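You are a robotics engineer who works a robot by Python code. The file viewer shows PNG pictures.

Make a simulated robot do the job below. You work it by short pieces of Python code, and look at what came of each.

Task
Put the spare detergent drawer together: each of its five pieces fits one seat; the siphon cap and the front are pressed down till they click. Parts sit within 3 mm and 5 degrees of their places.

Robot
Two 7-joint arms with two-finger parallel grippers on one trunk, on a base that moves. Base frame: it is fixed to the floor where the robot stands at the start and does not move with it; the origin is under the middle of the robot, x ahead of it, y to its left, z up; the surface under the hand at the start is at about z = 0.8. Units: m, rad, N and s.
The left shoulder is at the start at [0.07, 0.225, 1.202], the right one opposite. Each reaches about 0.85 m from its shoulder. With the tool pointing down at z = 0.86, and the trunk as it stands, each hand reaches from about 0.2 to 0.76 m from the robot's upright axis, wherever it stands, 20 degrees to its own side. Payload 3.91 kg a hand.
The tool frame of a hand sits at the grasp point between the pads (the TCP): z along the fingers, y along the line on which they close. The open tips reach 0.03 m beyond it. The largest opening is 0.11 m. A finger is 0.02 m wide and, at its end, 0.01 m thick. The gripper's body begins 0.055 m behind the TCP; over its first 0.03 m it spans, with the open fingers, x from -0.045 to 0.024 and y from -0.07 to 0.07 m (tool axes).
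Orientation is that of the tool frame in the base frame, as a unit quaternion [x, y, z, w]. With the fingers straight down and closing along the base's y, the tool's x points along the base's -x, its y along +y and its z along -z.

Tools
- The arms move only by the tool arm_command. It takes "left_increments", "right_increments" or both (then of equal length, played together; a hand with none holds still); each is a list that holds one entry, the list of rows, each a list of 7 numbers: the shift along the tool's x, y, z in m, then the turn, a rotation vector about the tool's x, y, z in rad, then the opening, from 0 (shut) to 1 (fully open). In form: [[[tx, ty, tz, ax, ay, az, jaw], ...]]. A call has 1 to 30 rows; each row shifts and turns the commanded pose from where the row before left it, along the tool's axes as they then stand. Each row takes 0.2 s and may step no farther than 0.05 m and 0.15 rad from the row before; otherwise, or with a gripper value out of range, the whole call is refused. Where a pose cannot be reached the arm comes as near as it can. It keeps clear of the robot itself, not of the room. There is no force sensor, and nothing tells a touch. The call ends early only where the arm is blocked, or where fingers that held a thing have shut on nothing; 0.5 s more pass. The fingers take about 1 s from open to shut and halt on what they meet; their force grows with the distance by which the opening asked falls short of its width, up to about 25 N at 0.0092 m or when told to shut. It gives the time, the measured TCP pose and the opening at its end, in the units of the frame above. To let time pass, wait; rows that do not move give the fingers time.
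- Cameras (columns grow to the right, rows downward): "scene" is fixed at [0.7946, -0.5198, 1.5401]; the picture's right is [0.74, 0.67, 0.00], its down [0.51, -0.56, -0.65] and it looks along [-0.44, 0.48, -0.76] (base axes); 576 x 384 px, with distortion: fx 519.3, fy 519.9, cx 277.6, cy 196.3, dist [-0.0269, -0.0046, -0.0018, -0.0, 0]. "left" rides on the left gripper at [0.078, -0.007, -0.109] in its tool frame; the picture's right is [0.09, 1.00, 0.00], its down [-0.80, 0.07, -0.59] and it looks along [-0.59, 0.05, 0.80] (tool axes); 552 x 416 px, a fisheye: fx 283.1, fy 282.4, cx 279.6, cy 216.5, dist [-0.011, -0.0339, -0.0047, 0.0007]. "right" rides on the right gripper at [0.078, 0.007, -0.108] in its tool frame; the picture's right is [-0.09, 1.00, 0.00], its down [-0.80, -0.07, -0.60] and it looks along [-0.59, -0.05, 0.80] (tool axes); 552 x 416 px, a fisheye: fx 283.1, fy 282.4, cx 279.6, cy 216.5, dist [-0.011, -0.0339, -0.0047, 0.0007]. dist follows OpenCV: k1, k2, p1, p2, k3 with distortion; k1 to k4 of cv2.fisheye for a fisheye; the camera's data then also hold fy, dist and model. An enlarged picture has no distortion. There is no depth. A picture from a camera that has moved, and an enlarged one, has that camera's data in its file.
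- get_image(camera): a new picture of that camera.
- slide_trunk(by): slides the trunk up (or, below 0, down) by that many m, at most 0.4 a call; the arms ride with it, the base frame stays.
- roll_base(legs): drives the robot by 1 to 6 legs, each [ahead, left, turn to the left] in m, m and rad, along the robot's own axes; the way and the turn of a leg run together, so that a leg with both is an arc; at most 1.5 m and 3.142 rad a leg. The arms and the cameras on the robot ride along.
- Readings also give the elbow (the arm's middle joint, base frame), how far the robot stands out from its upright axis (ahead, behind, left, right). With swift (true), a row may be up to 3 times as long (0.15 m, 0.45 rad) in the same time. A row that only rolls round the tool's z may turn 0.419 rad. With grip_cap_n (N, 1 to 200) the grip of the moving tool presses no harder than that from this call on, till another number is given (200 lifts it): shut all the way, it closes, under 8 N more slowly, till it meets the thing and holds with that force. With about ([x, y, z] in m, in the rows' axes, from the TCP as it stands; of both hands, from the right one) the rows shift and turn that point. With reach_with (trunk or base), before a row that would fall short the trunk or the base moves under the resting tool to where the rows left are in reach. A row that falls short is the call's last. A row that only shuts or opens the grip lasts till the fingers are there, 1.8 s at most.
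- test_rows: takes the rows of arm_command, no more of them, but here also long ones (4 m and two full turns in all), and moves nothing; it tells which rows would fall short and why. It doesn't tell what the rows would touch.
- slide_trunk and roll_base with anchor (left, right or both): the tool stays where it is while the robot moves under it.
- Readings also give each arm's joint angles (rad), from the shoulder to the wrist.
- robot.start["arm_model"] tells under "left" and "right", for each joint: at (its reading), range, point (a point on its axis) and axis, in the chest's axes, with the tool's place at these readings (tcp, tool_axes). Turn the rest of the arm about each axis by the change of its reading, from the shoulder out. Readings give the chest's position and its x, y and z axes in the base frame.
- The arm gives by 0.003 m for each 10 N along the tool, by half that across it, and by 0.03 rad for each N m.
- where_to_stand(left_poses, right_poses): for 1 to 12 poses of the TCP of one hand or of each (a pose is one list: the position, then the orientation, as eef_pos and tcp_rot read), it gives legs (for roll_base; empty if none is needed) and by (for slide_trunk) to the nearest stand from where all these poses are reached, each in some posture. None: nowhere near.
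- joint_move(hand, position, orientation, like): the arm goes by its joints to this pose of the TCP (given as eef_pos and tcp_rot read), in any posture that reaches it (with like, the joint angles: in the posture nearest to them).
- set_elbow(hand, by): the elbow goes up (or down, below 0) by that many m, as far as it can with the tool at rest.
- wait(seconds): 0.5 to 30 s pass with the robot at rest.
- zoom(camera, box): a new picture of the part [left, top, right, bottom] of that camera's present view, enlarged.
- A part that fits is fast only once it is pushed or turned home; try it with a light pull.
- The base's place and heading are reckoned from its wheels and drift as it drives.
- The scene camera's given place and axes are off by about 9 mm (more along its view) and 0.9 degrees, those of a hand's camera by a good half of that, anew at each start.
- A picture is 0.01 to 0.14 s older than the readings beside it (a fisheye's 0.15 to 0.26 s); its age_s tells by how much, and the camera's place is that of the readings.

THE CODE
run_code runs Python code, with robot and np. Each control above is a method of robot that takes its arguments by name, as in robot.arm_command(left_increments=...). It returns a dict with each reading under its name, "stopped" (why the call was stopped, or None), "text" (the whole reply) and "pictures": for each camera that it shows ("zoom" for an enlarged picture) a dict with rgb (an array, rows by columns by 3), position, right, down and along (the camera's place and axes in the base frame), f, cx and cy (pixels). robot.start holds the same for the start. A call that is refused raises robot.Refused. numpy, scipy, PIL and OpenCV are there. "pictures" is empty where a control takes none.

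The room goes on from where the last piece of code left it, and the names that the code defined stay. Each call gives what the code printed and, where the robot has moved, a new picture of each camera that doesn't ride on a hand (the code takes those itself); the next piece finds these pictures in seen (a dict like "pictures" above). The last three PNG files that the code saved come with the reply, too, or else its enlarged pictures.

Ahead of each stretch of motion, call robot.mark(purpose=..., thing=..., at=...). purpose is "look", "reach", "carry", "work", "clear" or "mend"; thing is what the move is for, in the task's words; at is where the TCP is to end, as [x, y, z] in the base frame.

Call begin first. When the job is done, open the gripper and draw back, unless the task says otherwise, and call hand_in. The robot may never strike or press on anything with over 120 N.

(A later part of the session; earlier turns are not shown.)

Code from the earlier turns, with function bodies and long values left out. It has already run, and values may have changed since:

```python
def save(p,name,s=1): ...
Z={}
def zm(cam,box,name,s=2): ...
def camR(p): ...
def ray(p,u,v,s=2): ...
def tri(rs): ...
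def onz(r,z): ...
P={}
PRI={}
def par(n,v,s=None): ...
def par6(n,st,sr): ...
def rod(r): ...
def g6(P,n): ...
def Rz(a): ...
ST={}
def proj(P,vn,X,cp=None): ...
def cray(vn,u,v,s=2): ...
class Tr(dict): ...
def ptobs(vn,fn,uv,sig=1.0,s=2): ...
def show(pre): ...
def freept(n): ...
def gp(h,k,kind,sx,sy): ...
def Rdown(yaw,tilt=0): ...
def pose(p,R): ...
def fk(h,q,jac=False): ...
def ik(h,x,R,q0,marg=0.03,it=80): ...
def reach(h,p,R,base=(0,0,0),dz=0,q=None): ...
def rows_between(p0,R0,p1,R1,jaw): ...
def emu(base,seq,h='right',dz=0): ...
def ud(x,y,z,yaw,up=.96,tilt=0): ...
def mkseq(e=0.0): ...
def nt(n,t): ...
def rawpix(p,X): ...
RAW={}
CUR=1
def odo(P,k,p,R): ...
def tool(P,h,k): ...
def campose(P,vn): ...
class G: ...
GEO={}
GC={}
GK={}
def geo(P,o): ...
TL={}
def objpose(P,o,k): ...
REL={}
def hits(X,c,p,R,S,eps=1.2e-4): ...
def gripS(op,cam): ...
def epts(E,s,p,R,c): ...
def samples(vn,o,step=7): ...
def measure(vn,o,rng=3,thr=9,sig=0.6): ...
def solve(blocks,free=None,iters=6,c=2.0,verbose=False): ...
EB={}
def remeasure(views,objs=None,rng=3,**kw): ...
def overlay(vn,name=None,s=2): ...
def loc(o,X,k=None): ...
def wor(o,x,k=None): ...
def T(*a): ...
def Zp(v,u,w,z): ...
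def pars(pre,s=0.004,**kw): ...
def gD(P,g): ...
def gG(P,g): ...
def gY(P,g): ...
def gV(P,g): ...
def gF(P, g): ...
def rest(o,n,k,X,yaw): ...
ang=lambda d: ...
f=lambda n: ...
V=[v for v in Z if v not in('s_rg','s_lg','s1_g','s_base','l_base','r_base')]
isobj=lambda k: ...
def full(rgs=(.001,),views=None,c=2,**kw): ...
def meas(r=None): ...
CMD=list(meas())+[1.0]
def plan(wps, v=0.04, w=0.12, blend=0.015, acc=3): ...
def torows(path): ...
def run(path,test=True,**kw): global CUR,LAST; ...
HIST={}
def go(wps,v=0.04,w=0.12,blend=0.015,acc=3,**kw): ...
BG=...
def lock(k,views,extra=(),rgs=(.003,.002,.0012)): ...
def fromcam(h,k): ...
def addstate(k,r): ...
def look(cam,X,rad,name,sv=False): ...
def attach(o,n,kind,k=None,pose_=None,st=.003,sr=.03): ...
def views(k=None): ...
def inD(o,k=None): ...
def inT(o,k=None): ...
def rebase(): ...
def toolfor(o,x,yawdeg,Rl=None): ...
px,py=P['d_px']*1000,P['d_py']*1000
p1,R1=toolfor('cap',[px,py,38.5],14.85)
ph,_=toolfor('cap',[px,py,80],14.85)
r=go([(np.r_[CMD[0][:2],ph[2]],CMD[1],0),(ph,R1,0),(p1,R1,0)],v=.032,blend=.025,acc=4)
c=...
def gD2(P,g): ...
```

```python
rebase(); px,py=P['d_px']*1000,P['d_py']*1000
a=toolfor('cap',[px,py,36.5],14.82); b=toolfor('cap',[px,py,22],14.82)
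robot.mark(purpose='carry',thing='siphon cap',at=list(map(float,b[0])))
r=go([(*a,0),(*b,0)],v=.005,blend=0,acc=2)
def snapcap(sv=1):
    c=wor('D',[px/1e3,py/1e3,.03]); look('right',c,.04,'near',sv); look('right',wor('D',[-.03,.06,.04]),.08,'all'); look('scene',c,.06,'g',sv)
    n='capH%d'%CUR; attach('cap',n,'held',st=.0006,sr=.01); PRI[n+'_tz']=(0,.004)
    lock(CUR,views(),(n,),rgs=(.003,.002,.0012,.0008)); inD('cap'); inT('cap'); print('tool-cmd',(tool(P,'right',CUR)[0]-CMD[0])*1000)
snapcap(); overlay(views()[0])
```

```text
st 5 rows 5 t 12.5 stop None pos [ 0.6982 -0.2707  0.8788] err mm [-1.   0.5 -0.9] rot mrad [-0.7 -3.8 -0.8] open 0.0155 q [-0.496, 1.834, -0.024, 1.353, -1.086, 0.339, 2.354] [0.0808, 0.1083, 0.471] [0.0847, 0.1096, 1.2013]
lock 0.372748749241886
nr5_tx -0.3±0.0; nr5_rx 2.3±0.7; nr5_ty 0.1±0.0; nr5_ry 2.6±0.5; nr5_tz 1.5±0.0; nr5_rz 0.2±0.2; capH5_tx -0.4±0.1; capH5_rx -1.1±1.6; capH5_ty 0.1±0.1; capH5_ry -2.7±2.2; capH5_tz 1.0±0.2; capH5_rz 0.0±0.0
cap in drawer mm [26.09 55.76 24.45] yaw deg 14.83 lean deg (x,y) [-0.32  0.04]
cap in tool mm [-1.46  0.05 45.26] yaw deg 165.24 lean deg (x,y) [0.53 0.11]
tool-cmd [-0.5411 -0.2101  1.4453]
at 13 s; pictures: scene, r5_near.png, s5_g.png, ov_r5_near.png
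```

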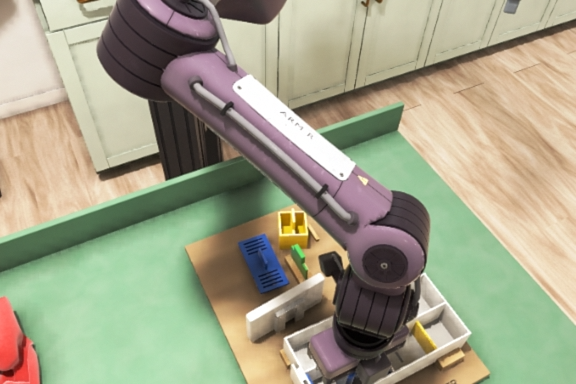

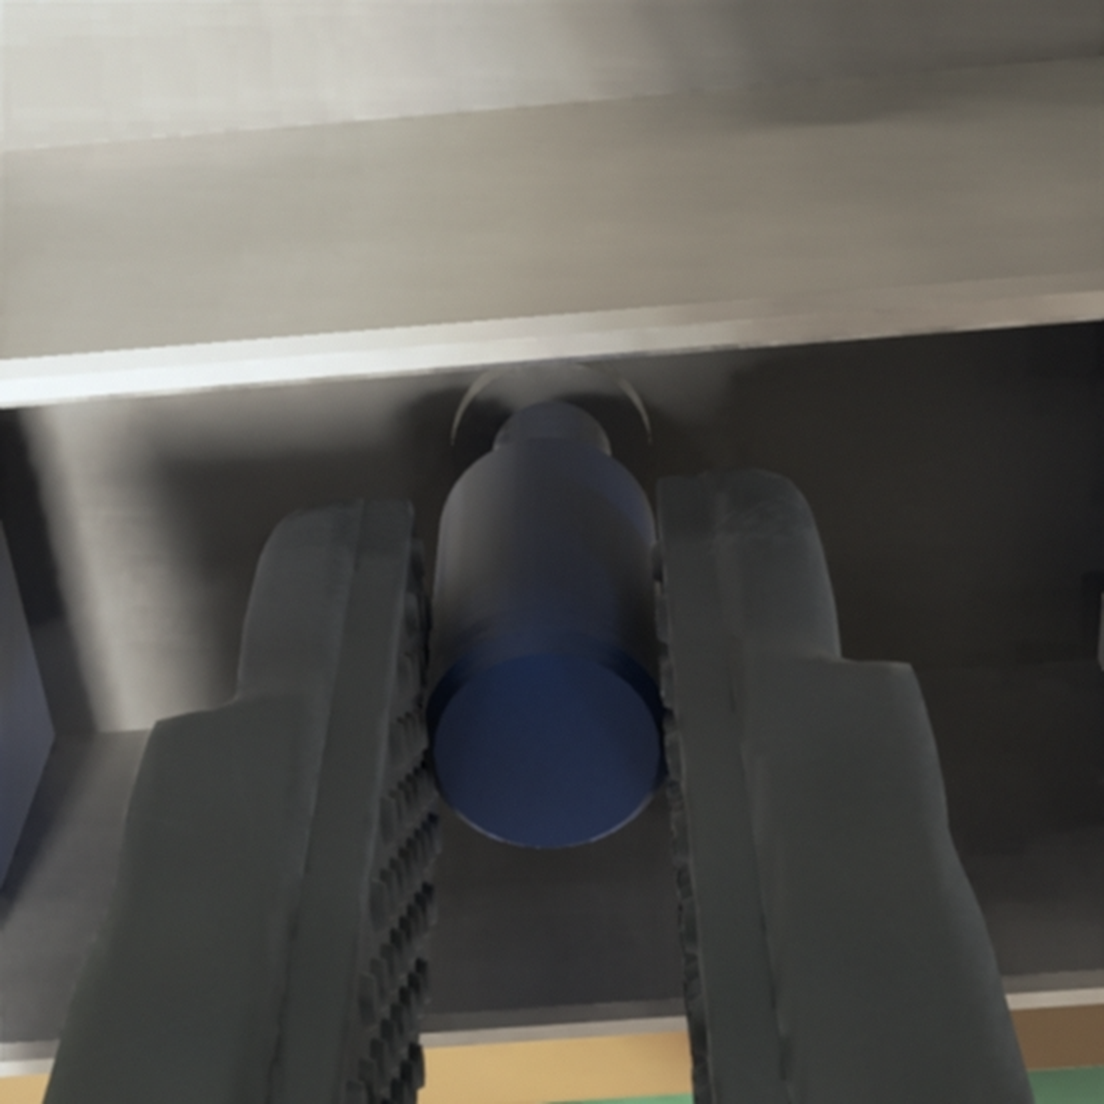

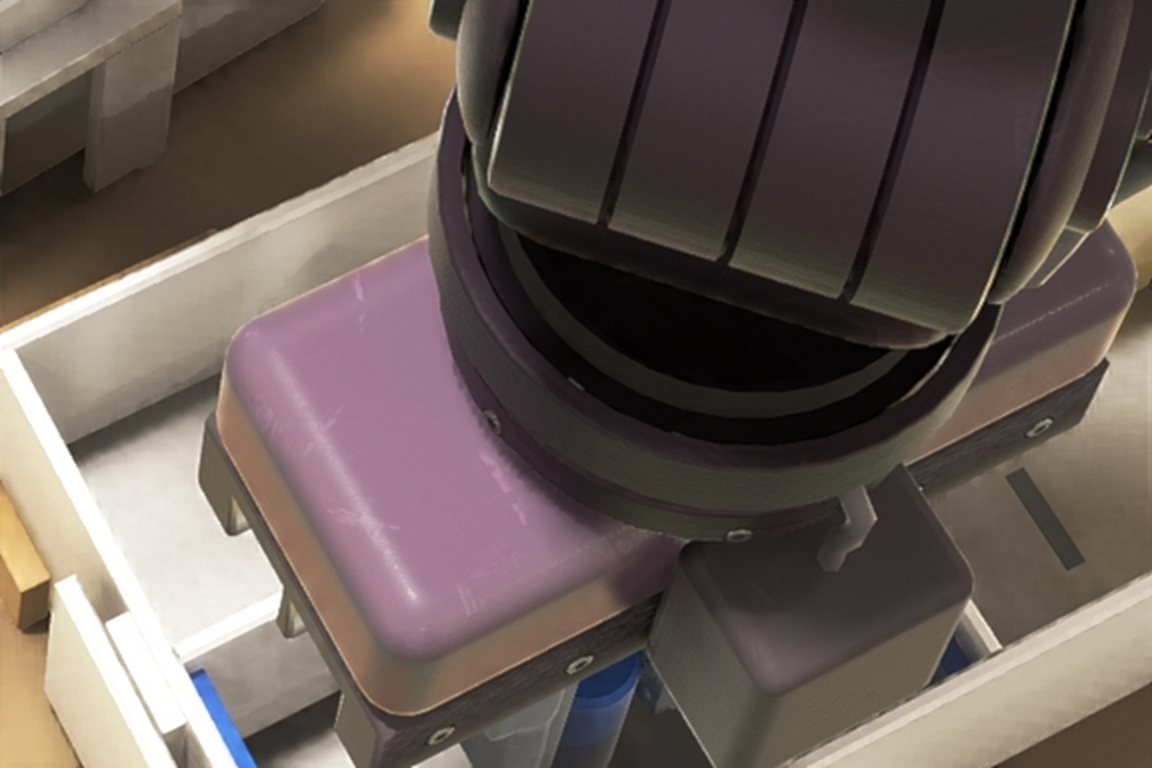

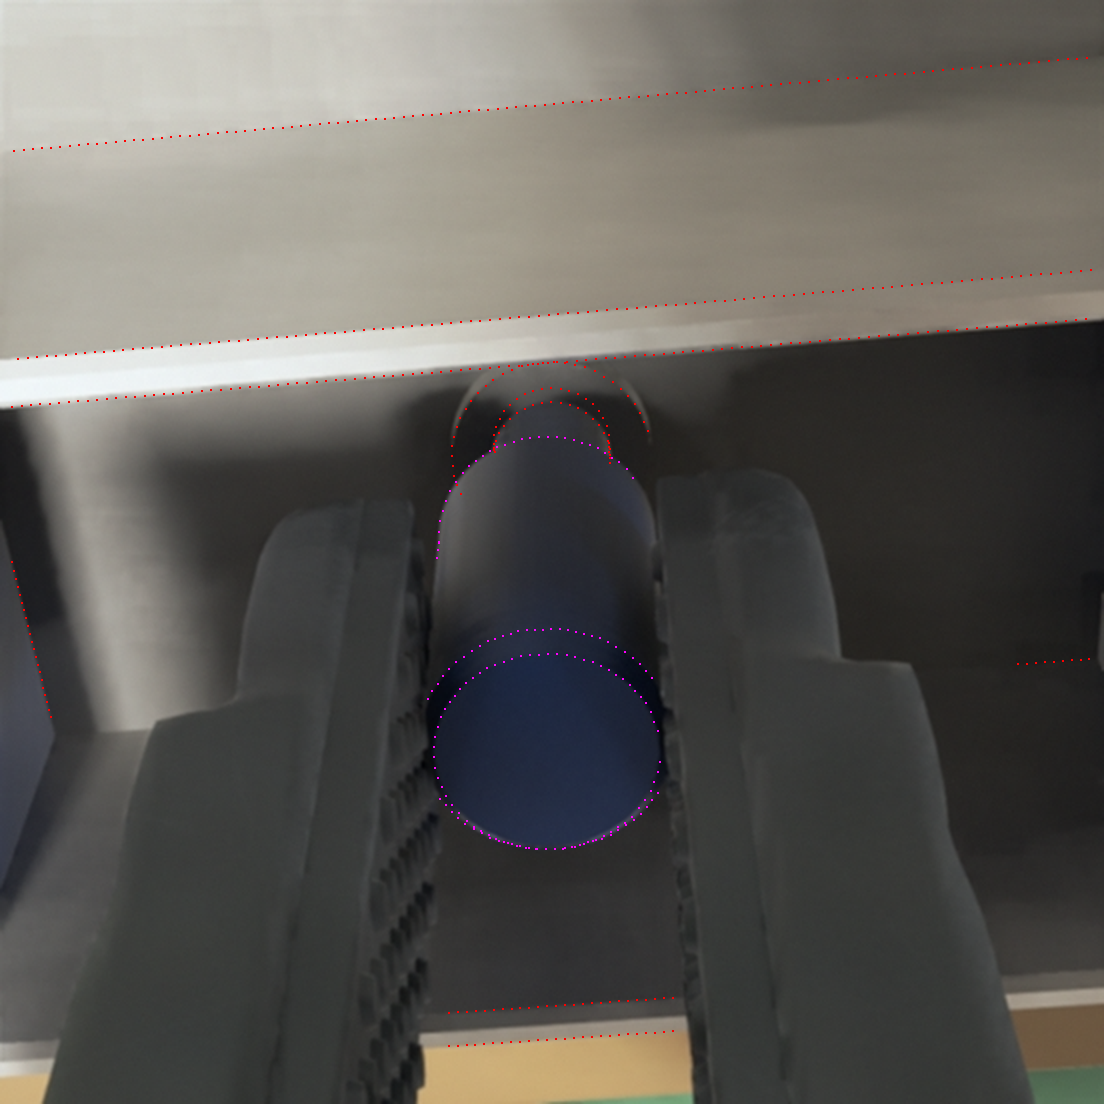

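```python
rebase(); Q=objpose(P,'D',CUR)[1]
p0=CMD[0].copy(); a=p0+Q@np.array([.0003,.0003,-.012]); b=p0+Q@np.array([.0003,.0003,-.0245])
robot.mark(purpose='work',thing='siphon cap',at=list(map(float,b)))
r=go([(a,CMD[1],0),(b,CMD[1],0)],v=.005,blend=0,acc=2)
snapcap(0); overlay(views()[0]); save(Z[views()[0]],'a.png',2)
```

```text
st 6 rows 6 t 13.9 stop None pos [ 0.6986 -0.2703  0.8637] err mm [-0.5  0.9  7.1] rot mrad [-6.1 -4.1  1.3] open 0.0155 q [-0.627, 1.848, 0.038, 1.332, -1.019, 0.354, 2.379] [0.0807, 0.1083, 0.471] [0.0824, 0.111, 1.2018]
lock 0.37850429613647885
nr6_tx 0.9±0.0; nr6_rx 0.8±0.7; nr6_ty 0.5±0.0; nr6_ry 3.6±0.6; nr6_tz 0.6±0.0; nr6_rz -0.4±0.2; capH6_tx -0.3±0.3; capH6_rx -1.6±3.5; capH6_ty 0.0±0.2; capH6_ry 5.4±4.4; capH6_tz 0.3±0.3; capH6_rz 0.0±0.0
cap in drawer mm [26.01 56.09  8.43] yaw deg 14.81 lean deg (x,y) [-0.18  0.32]
cap in tool mm [-1.12 -0.01 44.92] yaw deg 165.25 lean deg (x,y) [0.25 0.27]
tool-cmd [-0.0657  0.2163  8.1348]
at 14 s; pictures: scene, ov_r6_near.png, a.png
```

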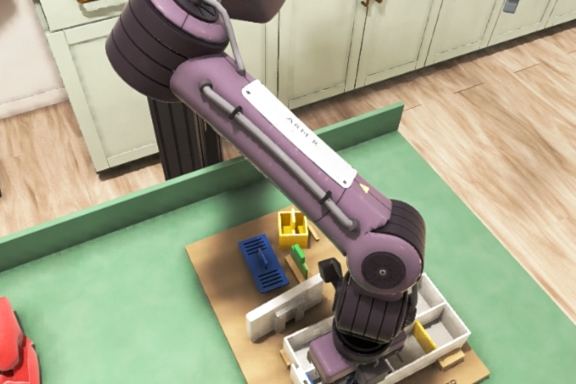

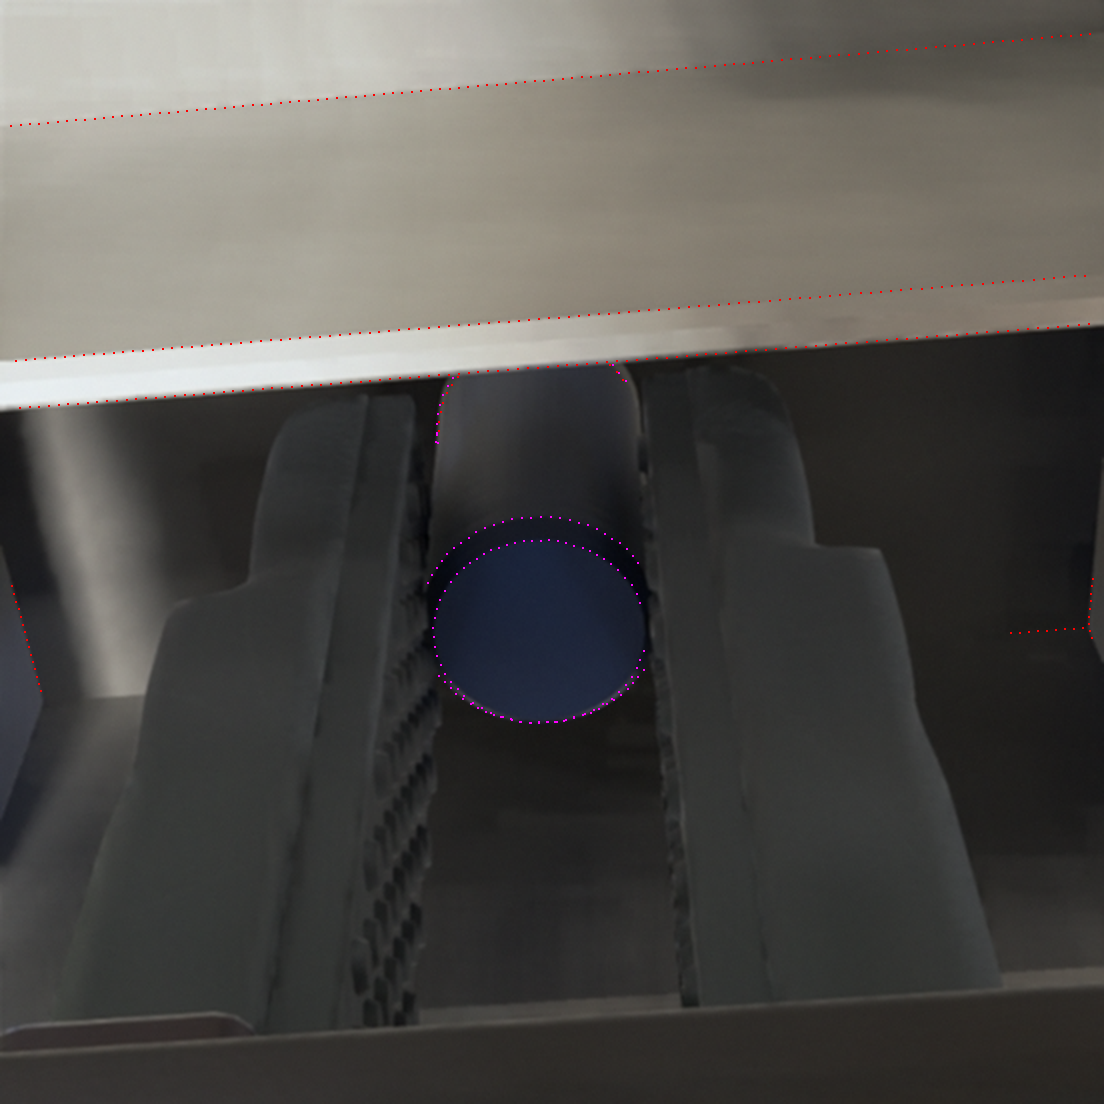

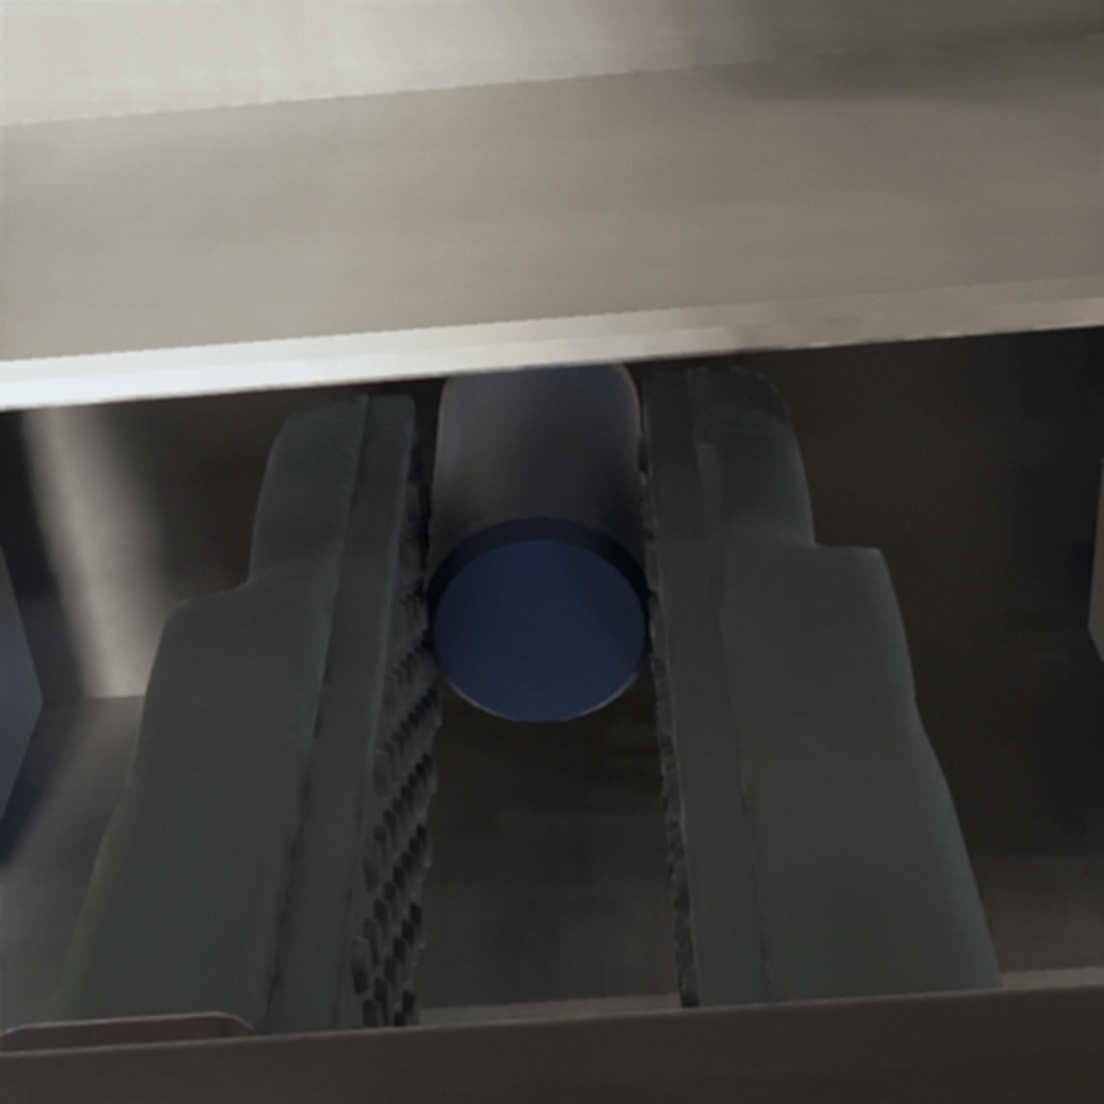

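```python
zpress=tool(P,'right',CUR)[0][2]
b=CMD[0]+[0,0,.0025]
robot.mark(purpose='work',thing='siphon cap',at=list(map(float,tool(P,'right',CUR)[0])))
r=run([(b,CMD[1],0)])
snapcap(0); print((tool(P,'right',CUR)[0][2]-zpress)*1000)
```

```text
st 7 rows 1 t 14.4 stop None pos [ 0.6988 -0.2703  0.8636] err mm [-0.3  0.9  4.5] rot mrad [-5.7 -2.1  1.3] open 0.0155 q [-0.623, 1.85, 0.037, 1.33, -1.023, 0.356, 2.377] [0.0807, 0.1083, 0.471] [0.0829, 0.1107, 1.2014]
lock 0.3738070391601791
nr7_tx 0.9±0.0; nr7_rx -0.0±0.7; nr7_ty 0.5±0.0; nr7_ry 1.8±0.6; nr7_tz 0.5±0.0; nr7_rz -1.0±0.2; capH7_tx -0.0±0.2; capH7_rx -0.0±2.9; capH7_ty -0.1±0.1; capH7_ry 5.5±3.5; capH7_tz -0.2±0.3; capH7_rz 0.0±0.0
cap in drawer mm [26.23 56.05  8.15] yaw deg 14.77 lean deg (x,y) [0.12 0.41]
cap in tool mm [-1.14 -0.07 45.07] yaw deg 165.25 lean deg (x,y) [-0.05  0.36]
tool-cmd [0.1362 0.1772 5.5133]
-0.12157769862297663
at 14 s; pictures: scene, 149_zoom.png, 150_zoom.png, 152_zoom.png
```

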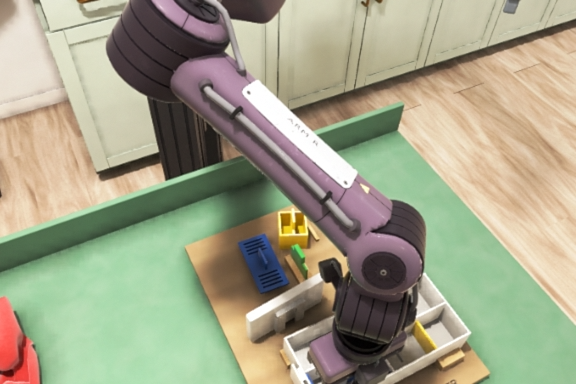

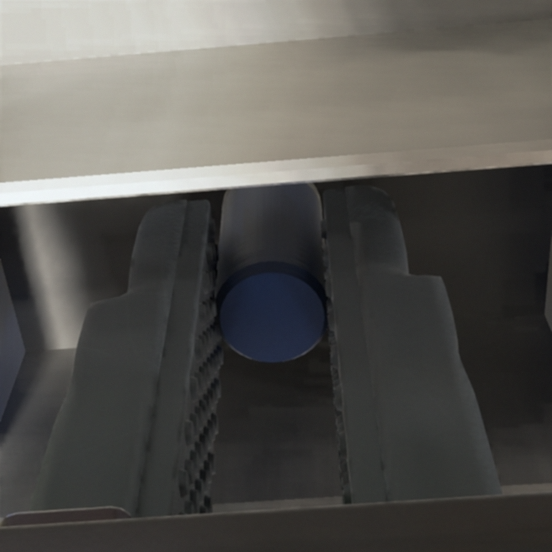

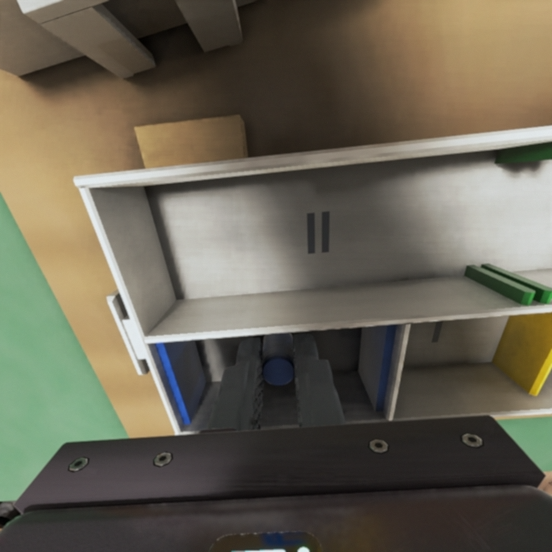

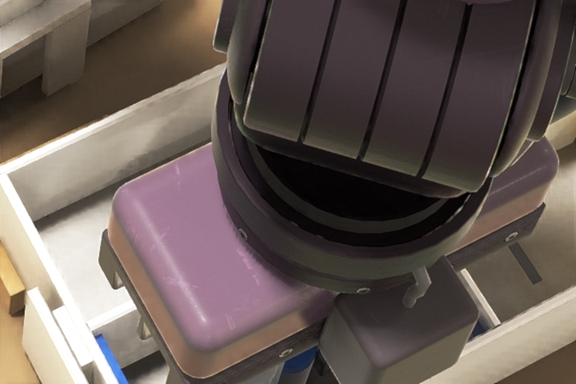

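```python
b=CMD[0]+[0,0,.008]
r=go([(b,CMD[1],0)],v=.004,acc=2)
snapcap(0); print((tool(P,'right',CUR)[0][2]-zpress)*1000); save(Z[views()[0]],'a.png',1)
for k in range(4,CUR+1): print(k,HIST[k][0]['chest position'],HIST[k][0]['chest axes'][2],HIST[k][0]['left_eef_pos'])
```

```text
st 8 rows 4 t 15.4 stop None pos [ 0.6988 -0.2704  0.8637] err mm [-0.3  0.8 -3.4] rot mrad [ 0.2 -3.2 -1. ] open 0.0155 q [-0.578, 1.834, 0.016, 1.344, -1.04, 0.339, 2.368] [0.0808, 0.1084, 0.473] [0.0867, 0.1076, 1.2013]
lock 0.37347019231371914
nr8_tx -0.4±0.0; nr8_rx 1.0±0.7; nr8_ty 0.2±0.0; nr8_ry 3.6±0.6; nr8_tz 0.2±0.1; nr8_rz -2.3±0.2; capH8_tx -0.5±0.2; capH8_rx 3.1±2.9; capH8_ty 0.2±0.1; capH8_ry 7.4±3.9; capH8_tz 0.4±0.3; capH8_rz 0.0±0.0
cap in drawer mm [25.73 56.12  8.58] yaw deg 14.78 lean deg (x,y) [0.72 0.27]
cap in tool mm [-0.62 -0.01 44.69] yaw deg 165.25 lean deg (x,y) [-0.5   0.29]
tool-cmd [ 0.235   0.0721 -2.4454]
-0.08025307337777843
4 [0.0846, 0.1096, 1.2013] [0.0045, -0.0001, 1.0] [0.5171, 0.4339, 1.0719]
5 [0.0847, 0.1096, 1.2013] [0.0046, -0.0001, 1.0] [0.5171, 0.4339, 1.0719]
6 [0.0824, 0.111, 1.2018] [0.0019, 0.0009, 1.0] [0.5137, 0.4336, 1.0721]
7 [0.0829, 0.1107, 1.2014] [0.0023, 0.0007, 1.0] [0.5151, 0.4352, 1.072]
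8 [0.0867, 0.1076, 1.2013] [0.0049, -0.0002, 1.0] [0.5171, 0.4347, 1.0723]
at 15 s; pictures: scene, a.png
```

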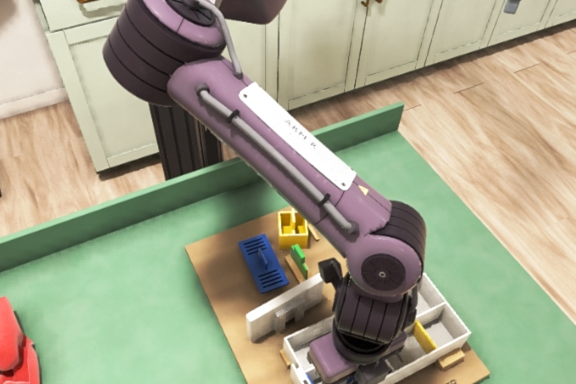

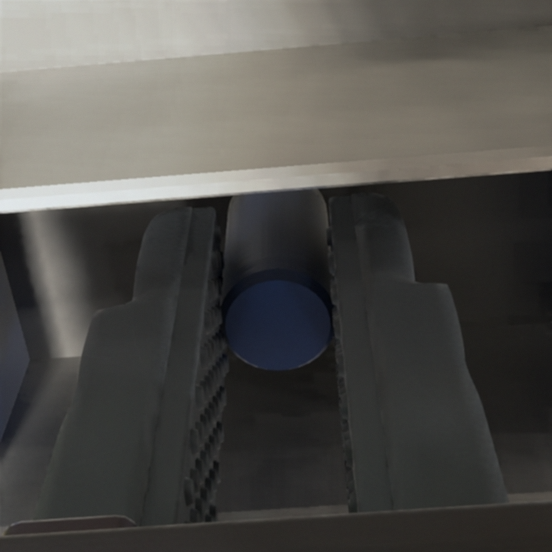

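```python
b=CMD[0]+[0,0,.005]
robot.mark(purpose='work',thing='siphon cap',at=list(map(float,b)))
path=[tuple(CMD)]*2+plan([(b,CMD[1],0)],v=.002,acc=2)
r=run(path,grip_cap_n=3)
c=wor('D',[px/1e3,py/1e3,.03]); look('right',c,.04,'near',1); look('right',wor('D',[-.03,.06,.04]),.08,'all')
q,Q=objpose(P,'D',CUR); attach('cap','capS','seat',pose_=(wor('D',[px/1e3,py/1e3,.0073]),Q),st=.0003,sr=.005); PRI['capS_tz']=(0,.005)
lock(CUR,views(),('capS',),rgs=(.003,.002,.0012,.0008)); inD('cap'); inT('cap'); print('tool-cmd',(tool(P,'right',CUR)[0]-CMD[0])*1000,(tool(P,'right',CUR)[0][2]-zpress)*1000,r['chest axes'][2]); overlay(views()[0],views()[0])
```

```text
st 9 rows 6 t 17.0 stop None pos [ 0.6982 -0.2704  0.8695] err mm [-0.9  0.8 -2.6] rot mrad [-0.7  3.   1.3] open 0.0162 q [-0.559, 1.838, 0.009, 1.344, -1.061, 0.346, 2.363] [0.0807, 0.1083, 0.471] [0.0865, 0.1075, 1.2015]
lock 0.5706786614093018
nr9_tx 1.5±0.0; nr9_rx 13.8±1.1; nr9_ty 1.2±0.1; nr9_ry 20.0±0.8; nr9_tz -4.0±0.1; nr9_rz 0.5±0.3; capS_tx -1.3±0.1; capS_rx 0.7±1.6; capS_ty -0.0±0.1; capS_ry 10.6±2.3; capS_tz 2.4±0.2; capS_rz -0.0±0.0
cap in drawer mm [25.47 56.12  9.75] yaw deg 0.00 lean deg (x,y) [ 0.61 -0.04]
cap in tool mm [-1.18  0.02 44.52] yaw deg -179.98 lean deg (x,y) [1.18 0.32]
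tool-cmd [ 0.4967 -0.3557 -6.4393] 0.9258697454499476 [0.0048, -0.0002, 1.0]
at 17 s; pictures: scene, r9_near.png
```

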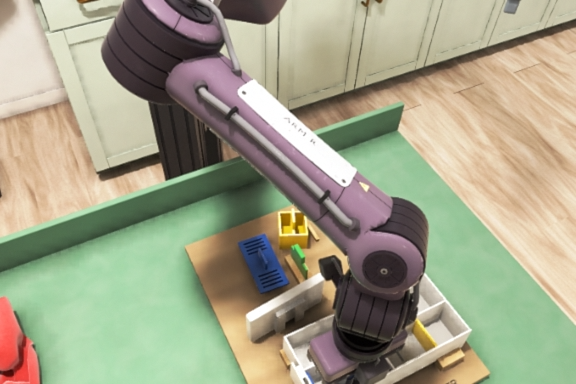

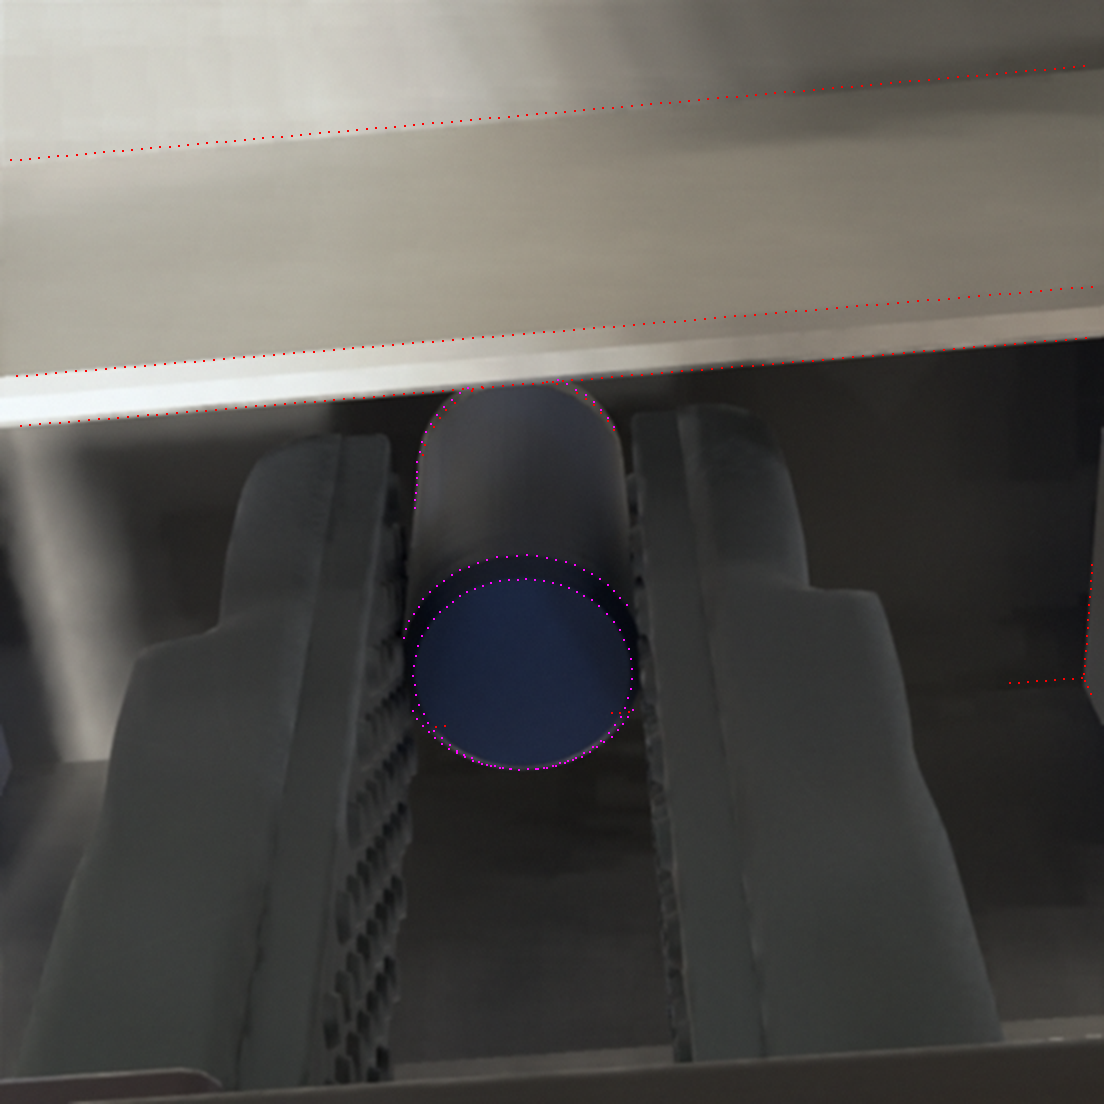

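```python
overlay('r9_all'); a=look('scene',wor('D',[.03,.2,.03]),.055,'back'); overlay(a); a=look('scene',wor('D',[-.03,.0,.03]),.05,'rail'); overlay(a)
```

```text
at 17 s; pictures: ov_r9_all.png, ov_s9_back.png, ov_s9_rail.png
```

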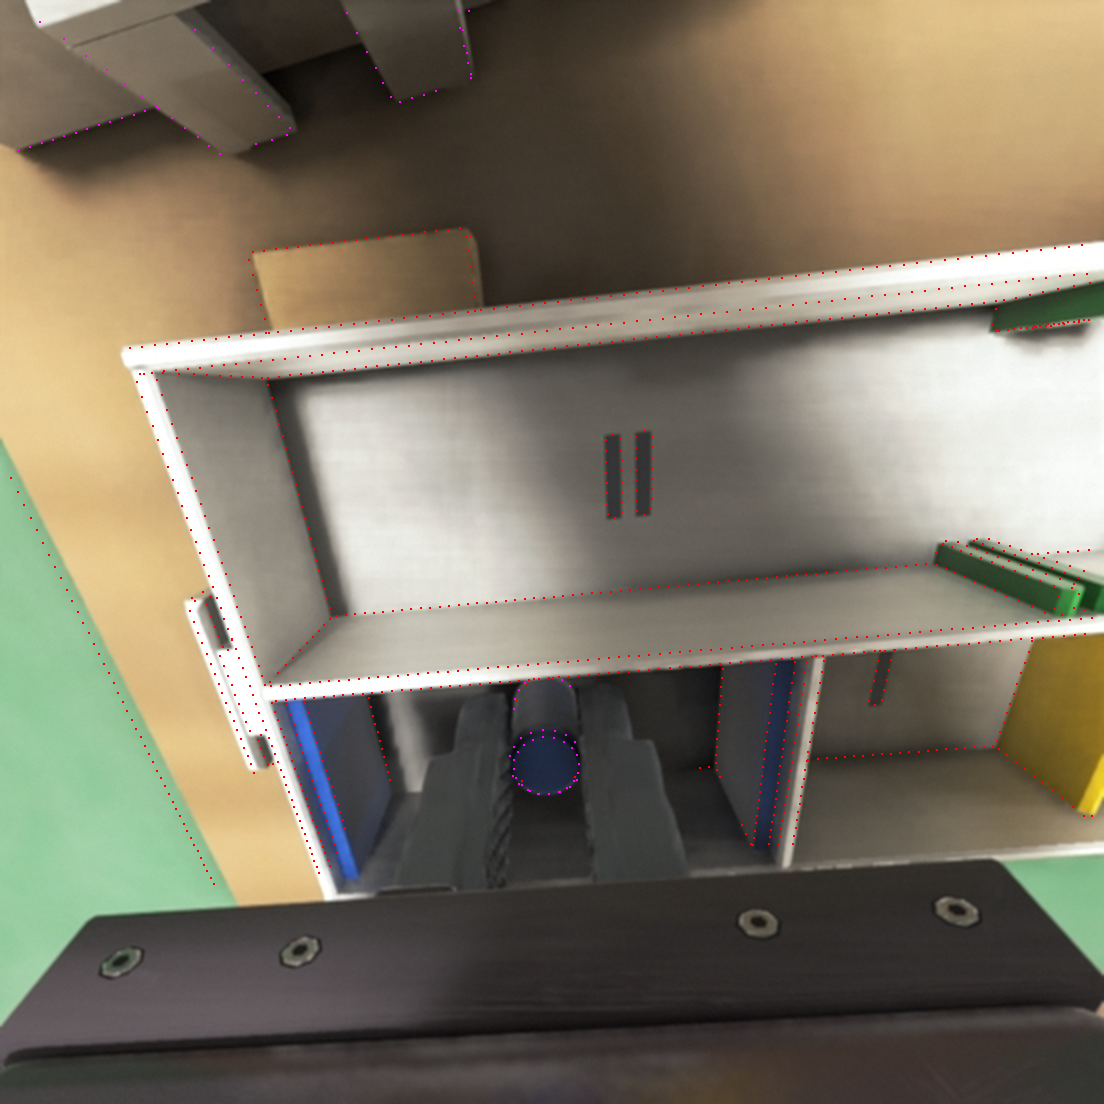

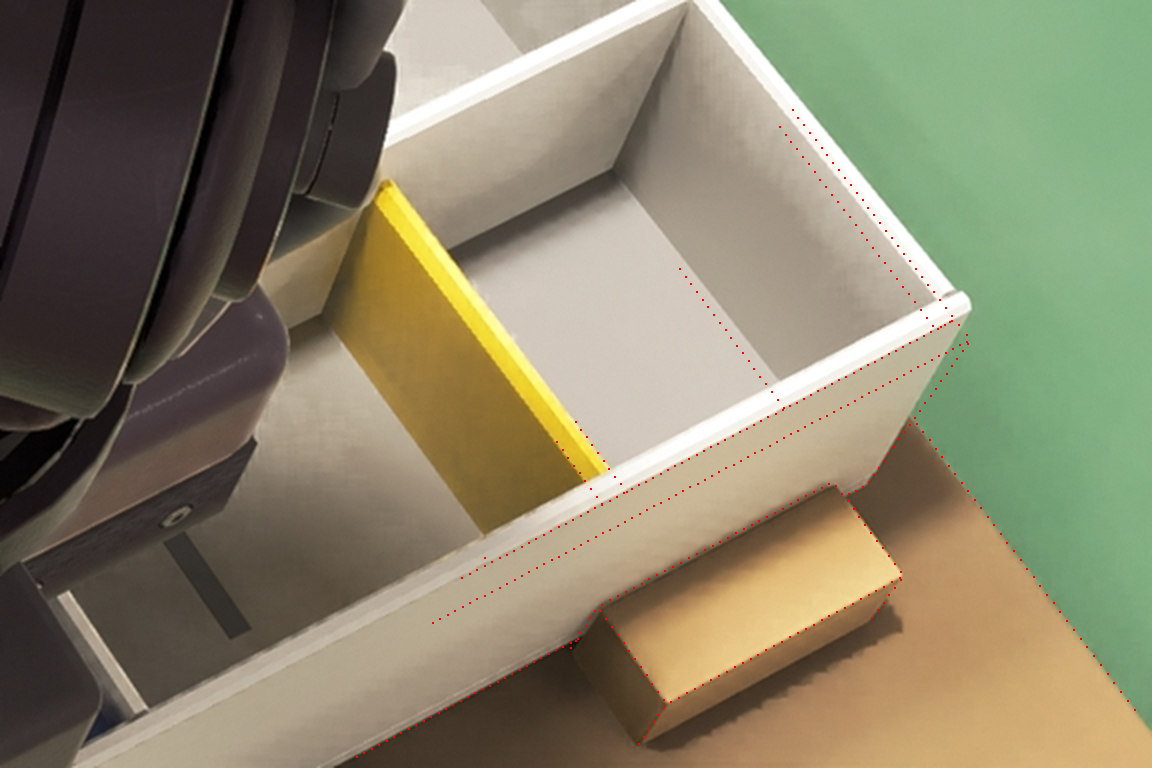

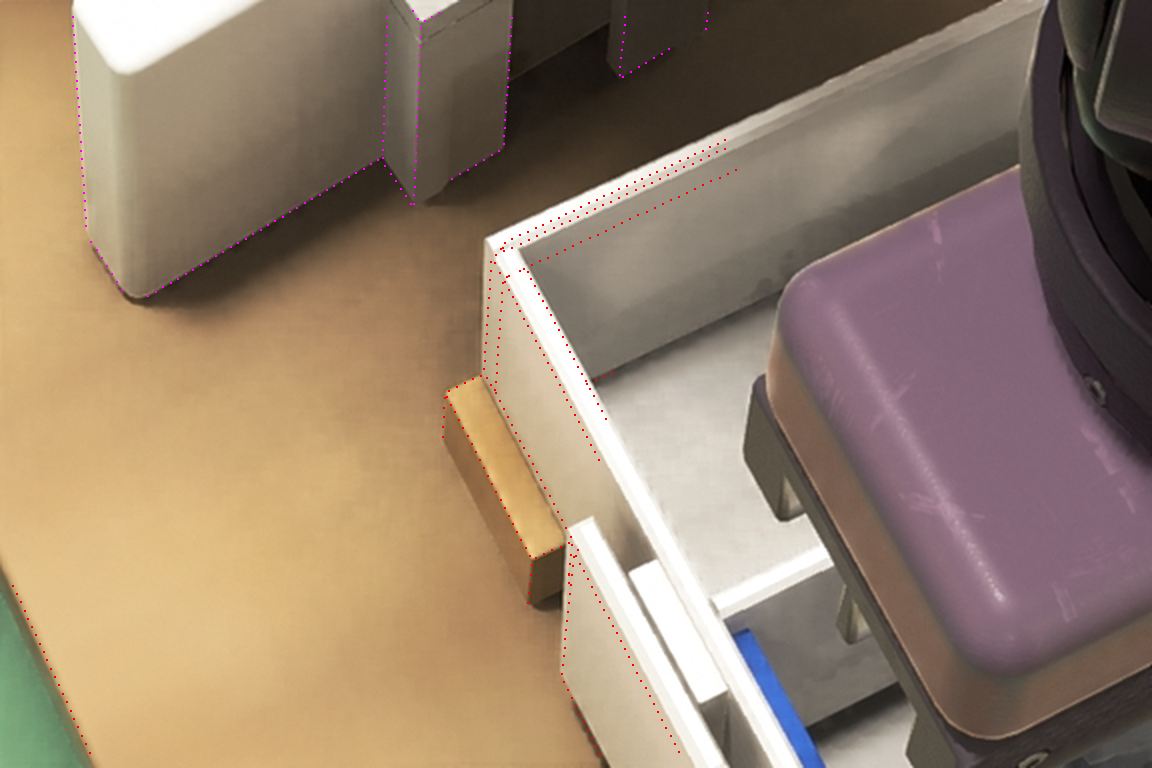

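```python
def gB(P,g):
    d=lambda k:P['d_'+k]; W=.0555
    for s in(1,-1):
        for a,b in(('b0','b1'),('b2','b3')): g.box(s*.054,s*d('bx'),d(a),d(b),0,d('bh'),bottom=False)
    g.rect(d('Bx0'),d('Bx1'),d('By0'),d('By1'),0)
    for a in('qa','qb'): g.box(d('q0'),d('q1'),d(a),d(a)+d('qw'),0,d('qh'),bottom=False)
    for a in('ha','hb'): g.box(d('h0'),d('h1'),d(a),d(a)+d('hw'),0,d('hh'),bottom=False)
    for s in(1,-1): g.box(s*d('e0'),s*d('e1'),-d('ew'),.001,0,d('eh'),bottom=False)
def gD3(P,g):
    d=lambda k:P['d_'+k]; W,L,t,H,c,zf,m=map(d,'W L t H c zf m'.split())
    for s in(1,-1): g.box(s*(W-t),s*W,0,L,zf,H,'y',c)
    g.box(-m,m,t,L-t,zf,H,'y',c); g.box(-W+t,W-t,0,t,zf,H,'x',c); g.box(-W+t,W-t,L-t,L,zf,H,'x',c); g.solid(-W,W,0,L,0,zf)
    g.box(m,W-t,d('cy'),d('cy')+t,zf,H,'x',c)
    g.box(m,W-t,t,t+d('lt'),zf,d('lh')); g.box(m,W-t,d('cy')-d('lt'),d('cy'),zf,d('lh'))
    g.box(m,W-t,d('ky'),d('ky')+d('kt'),zf,d('kh'),'x',d('kc'))
    for s in(1,-1):
        for x0 in(-W+t,-m-d('gd')): g.box(x0,x0+d('gd'),d('gy')+s*d('gg'),d('gy')+s*(d('gg')+d('gw')),zf,d('gh'),'x',d('gc'))
    g.box(-d('Tw'),d('Tw'),-d('T1'),-d('T0'),d('Tb'),d('Th'),'x',d('Tc')); g.box(-d('nw'),d('nw'),-d('T0'),0,d('Tb'),d('nh'),bottom=False)
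    for y in('mk0','mk1'): g.rect(-d('mx1'),-d('mx0'),d(y),d(y)+d('mkw'),zf+2e-4)
    g.rect(d('mx0'),d('mx1'),d('mk2'),d('mk2')+d('mkw'),zf+2e-4)
    g.cyl(d('px'),d('py'),d('dh'),d('ph'),d('pr'),d('pc'),d('pcz')); g.circle(d('px'),d('py'),d('dh'),d('dr'))
GEO['D']=gD3;GEO['B']=gB;TL['B']=[(0,'rest','D')];GK.pop('D');GC.clear()
V[:]=[v for v in V if Z[v]['st']<=4]; EB.clear(); print(full((.0008,)))
robot.mark(purpose='work',thing='siphon cap',at=list(map(float,CMD[0]-[0,0,.0075])))
R0=CMD[1]; b=CMD[0]-[0,0,.0085]
r=run(plan([(b,R0,0)],v=.003,acc=2)); print(r['chest axes'][2])
a=look('scene',wor('B',[.03,.2,.03]),.055,'back'); overlay(a); a=look('scene',wor('B',[-.03,.0,.03]),.05,'rail'); overlay(a)
```

```text
0.36310313330084926
st 10 rows 4 t 18.1 stop None pos [ 0.6981 -0.2713  0.8638] err mm [-1.  -0.1  0.2] rot mrad [-1.   1.1  1.3] open 0.0167 q [-0.607, 1.843, 0.031, 1.337, -1.033, 0.351, 2.374] [0.0808, 0.1083, 0.471] [0.0835, 0.1083, 1.2024]
[0.0039, 0.0001, 1.0]
at 18 s; pictures: scene, ov_s10_back.png, ov_s10_rail.png
```

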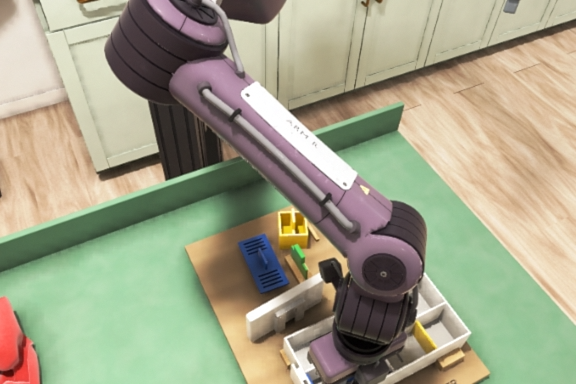

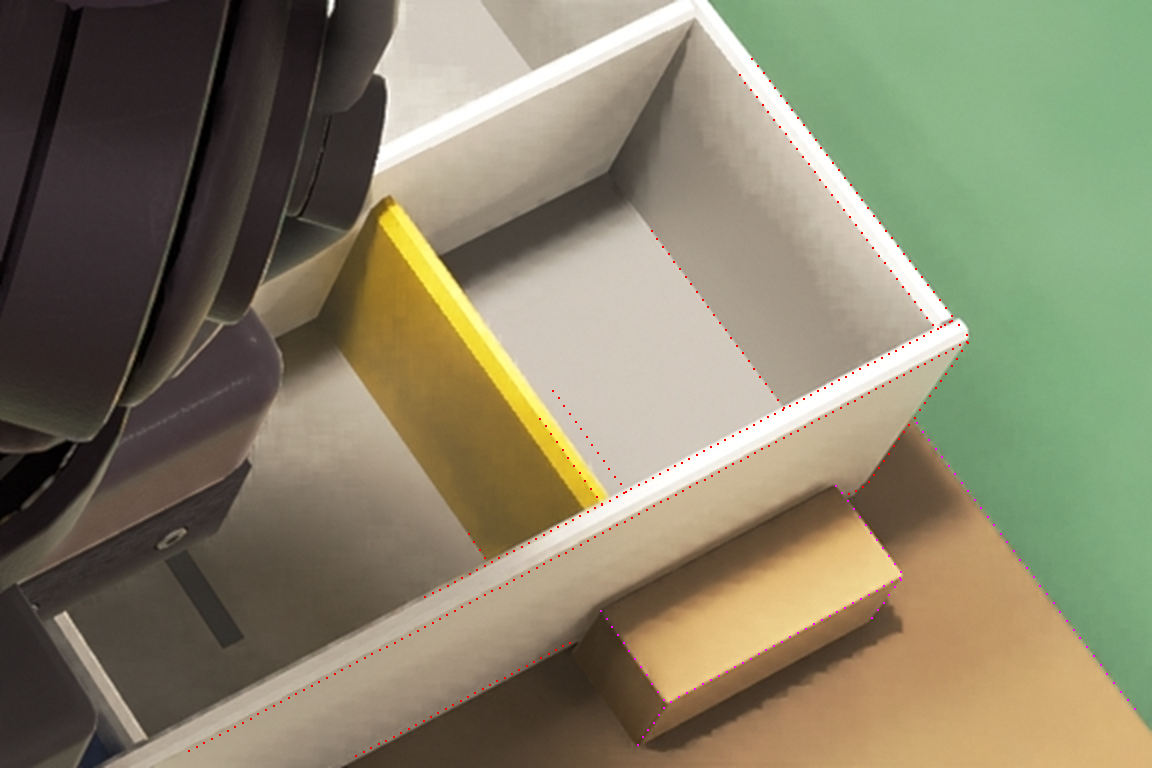

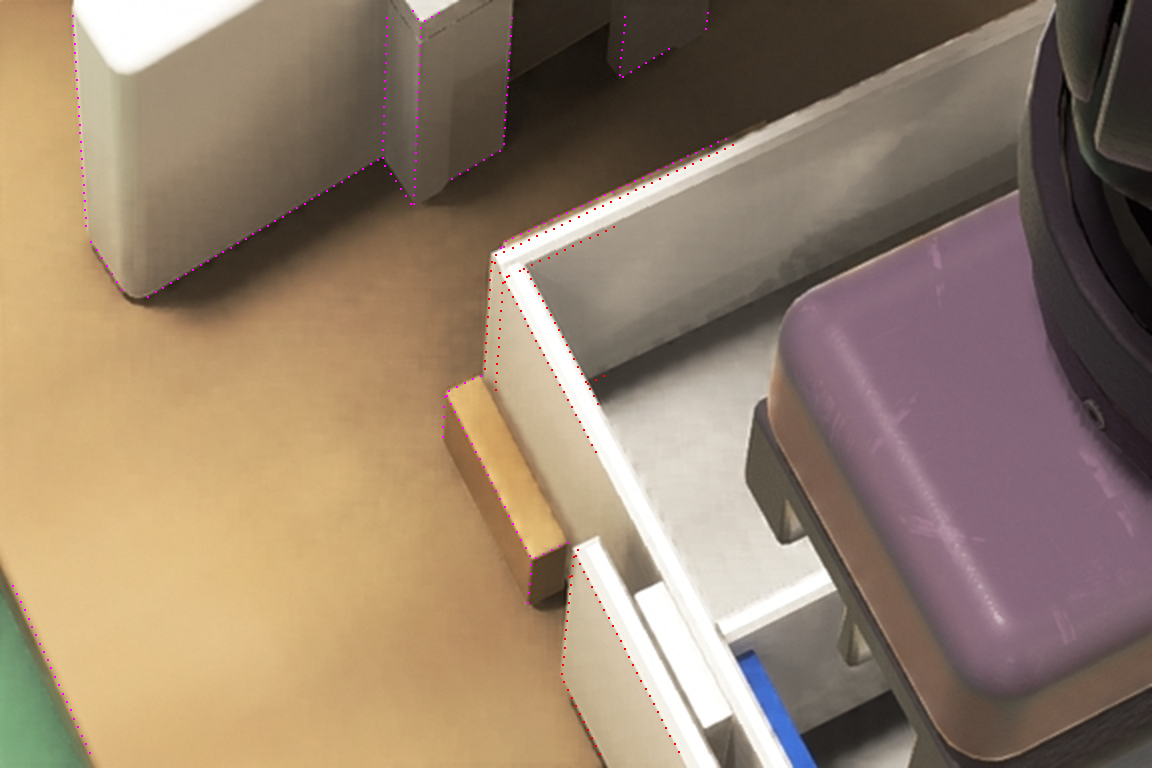

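```python
V[:]=[v for v in V if Z[v]['st']<=4]
R0=CMD[1]; up=np.r_[CMD[0][:2],.925]
robot.mark(purpose='clear',thing='siphon cap',at=list(map(float,up)))
CMD[2]=.26; path=[tuple(CMD)]+plan([(up,R0,.26)],v=.03,acc=2)
r=run(path,grip_cap_n=200)
par('D2_x',P['D_x'],.002);par('D2_y',P['D_y'],.002);par('D2_yaw',P['D_yaw'],.01); TL['D'].append((CUR,'rest','D2')); par6('capS',.0003,.005); PRI['capS_tz']=(0,.005); PRI['capS_rz']=(0,1e-5)
look('right',wor('D',[.0268,.056,.03]),.035,'near'); look('right',wor('D',[-.02,.06,.04]),.09,'all'); look('right',wor('front',[0,.01,.035]),.05,'front',1); look('right',wor('D',[0,0,.04]),.035,'rail',1); k1=CUR
g=wor('grille',[0,0,P['g_th']]); Rg=Rdown(P['gr0_yaw']); hov=g+[0,0,P['fz']+.02]
robot.mark(purpose='reach',thing='blue grille lid',at=list(map(float,g+[0,0,.014])))
r=go([(up+[-.06,.02,.025],R0,.24),(np.r_[g[:2],.95],Rg,.19),(hov,Rg,.19)],v=.038,blend=.03)
look('right',g,.07,'all',1); look('scene',g,.06,'g'); look('scene',wor('D',[.02,.04,.03]),.05,'cap'); look('scene',wor('D',[.0,.19,.03]),.06,'back')
lock(k1,views(k1)+views()[-2:],('D2','capS')); lock(CUR,views()); inD('cap'); print('tool-cmd',(tool(P,'right',CUR)[0]-CMD[0])*1000)
```

```text
st 11 rows 5 t 20.3 stop None pos [ 0.6984 -0.2703  0.9231] err mm [-0.7  0.9 -1.9] rot mrad [-0.7  3.   1.3] open 0.0285 q [-0.321, 1.866, -0.101, 1.375, -1.194, 0.361, 2.328] [0.0808, 0.1083, 0.471] [0.0854, 0.109, 1.2025]
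st 12 rows 10 t 23.4 stop None pos [ 0.4767 -0.2003  0.8858] err mm [-0.9  1.2 -0.3] rot mrad [2.4 1.5 3.6] open 0.0226 q [0.538, 2.183, -1.183, 2.32, -0.831, 0.051, 2.754] [0.0808, 0.1083, 0.471] [0.0836, 0.109, 1.2022]
lock 0.49796526162029203
capS_tx 0.2±0.0; capS_rx 4.4±1.5; capS_ty -0.3±0.0; capS_ry 2.6±1.2; capS_tz 1.2±0.1; capS_rz -0.0±0.0; nr11_tx -1.1±0.1; nr11_rx 17.4±0.6; nr11_ty -0.4±0.1; nr11_ry -17.9±0.6; nr11_tz -1.5±0.1; nr11_rz 1.3±0.3; D2_x 654.8±0.0; D2_y -313.7±0.0; D2_yaw -377.5±0.2
lock 0.4390486790508772
nr12_tx -1.3±0.1; nr12_rx -3.3±0.9; nr12_ty -0.4±0.1; nr12_ry 1.2±1.3; nr12_tz 0.5±0.1; nr12_rz -1.3±0.9
cap in drawer mm [27.   55.85  8.52] yaw deg 0.00 lean deg (x,y) [ 0.15 -0.25]
tool-cmd [-0.5804  0.0861 -0.5886]
at 23 s; pictures: scene, r11_front.png, r11_rail.png, r12_all.png
```

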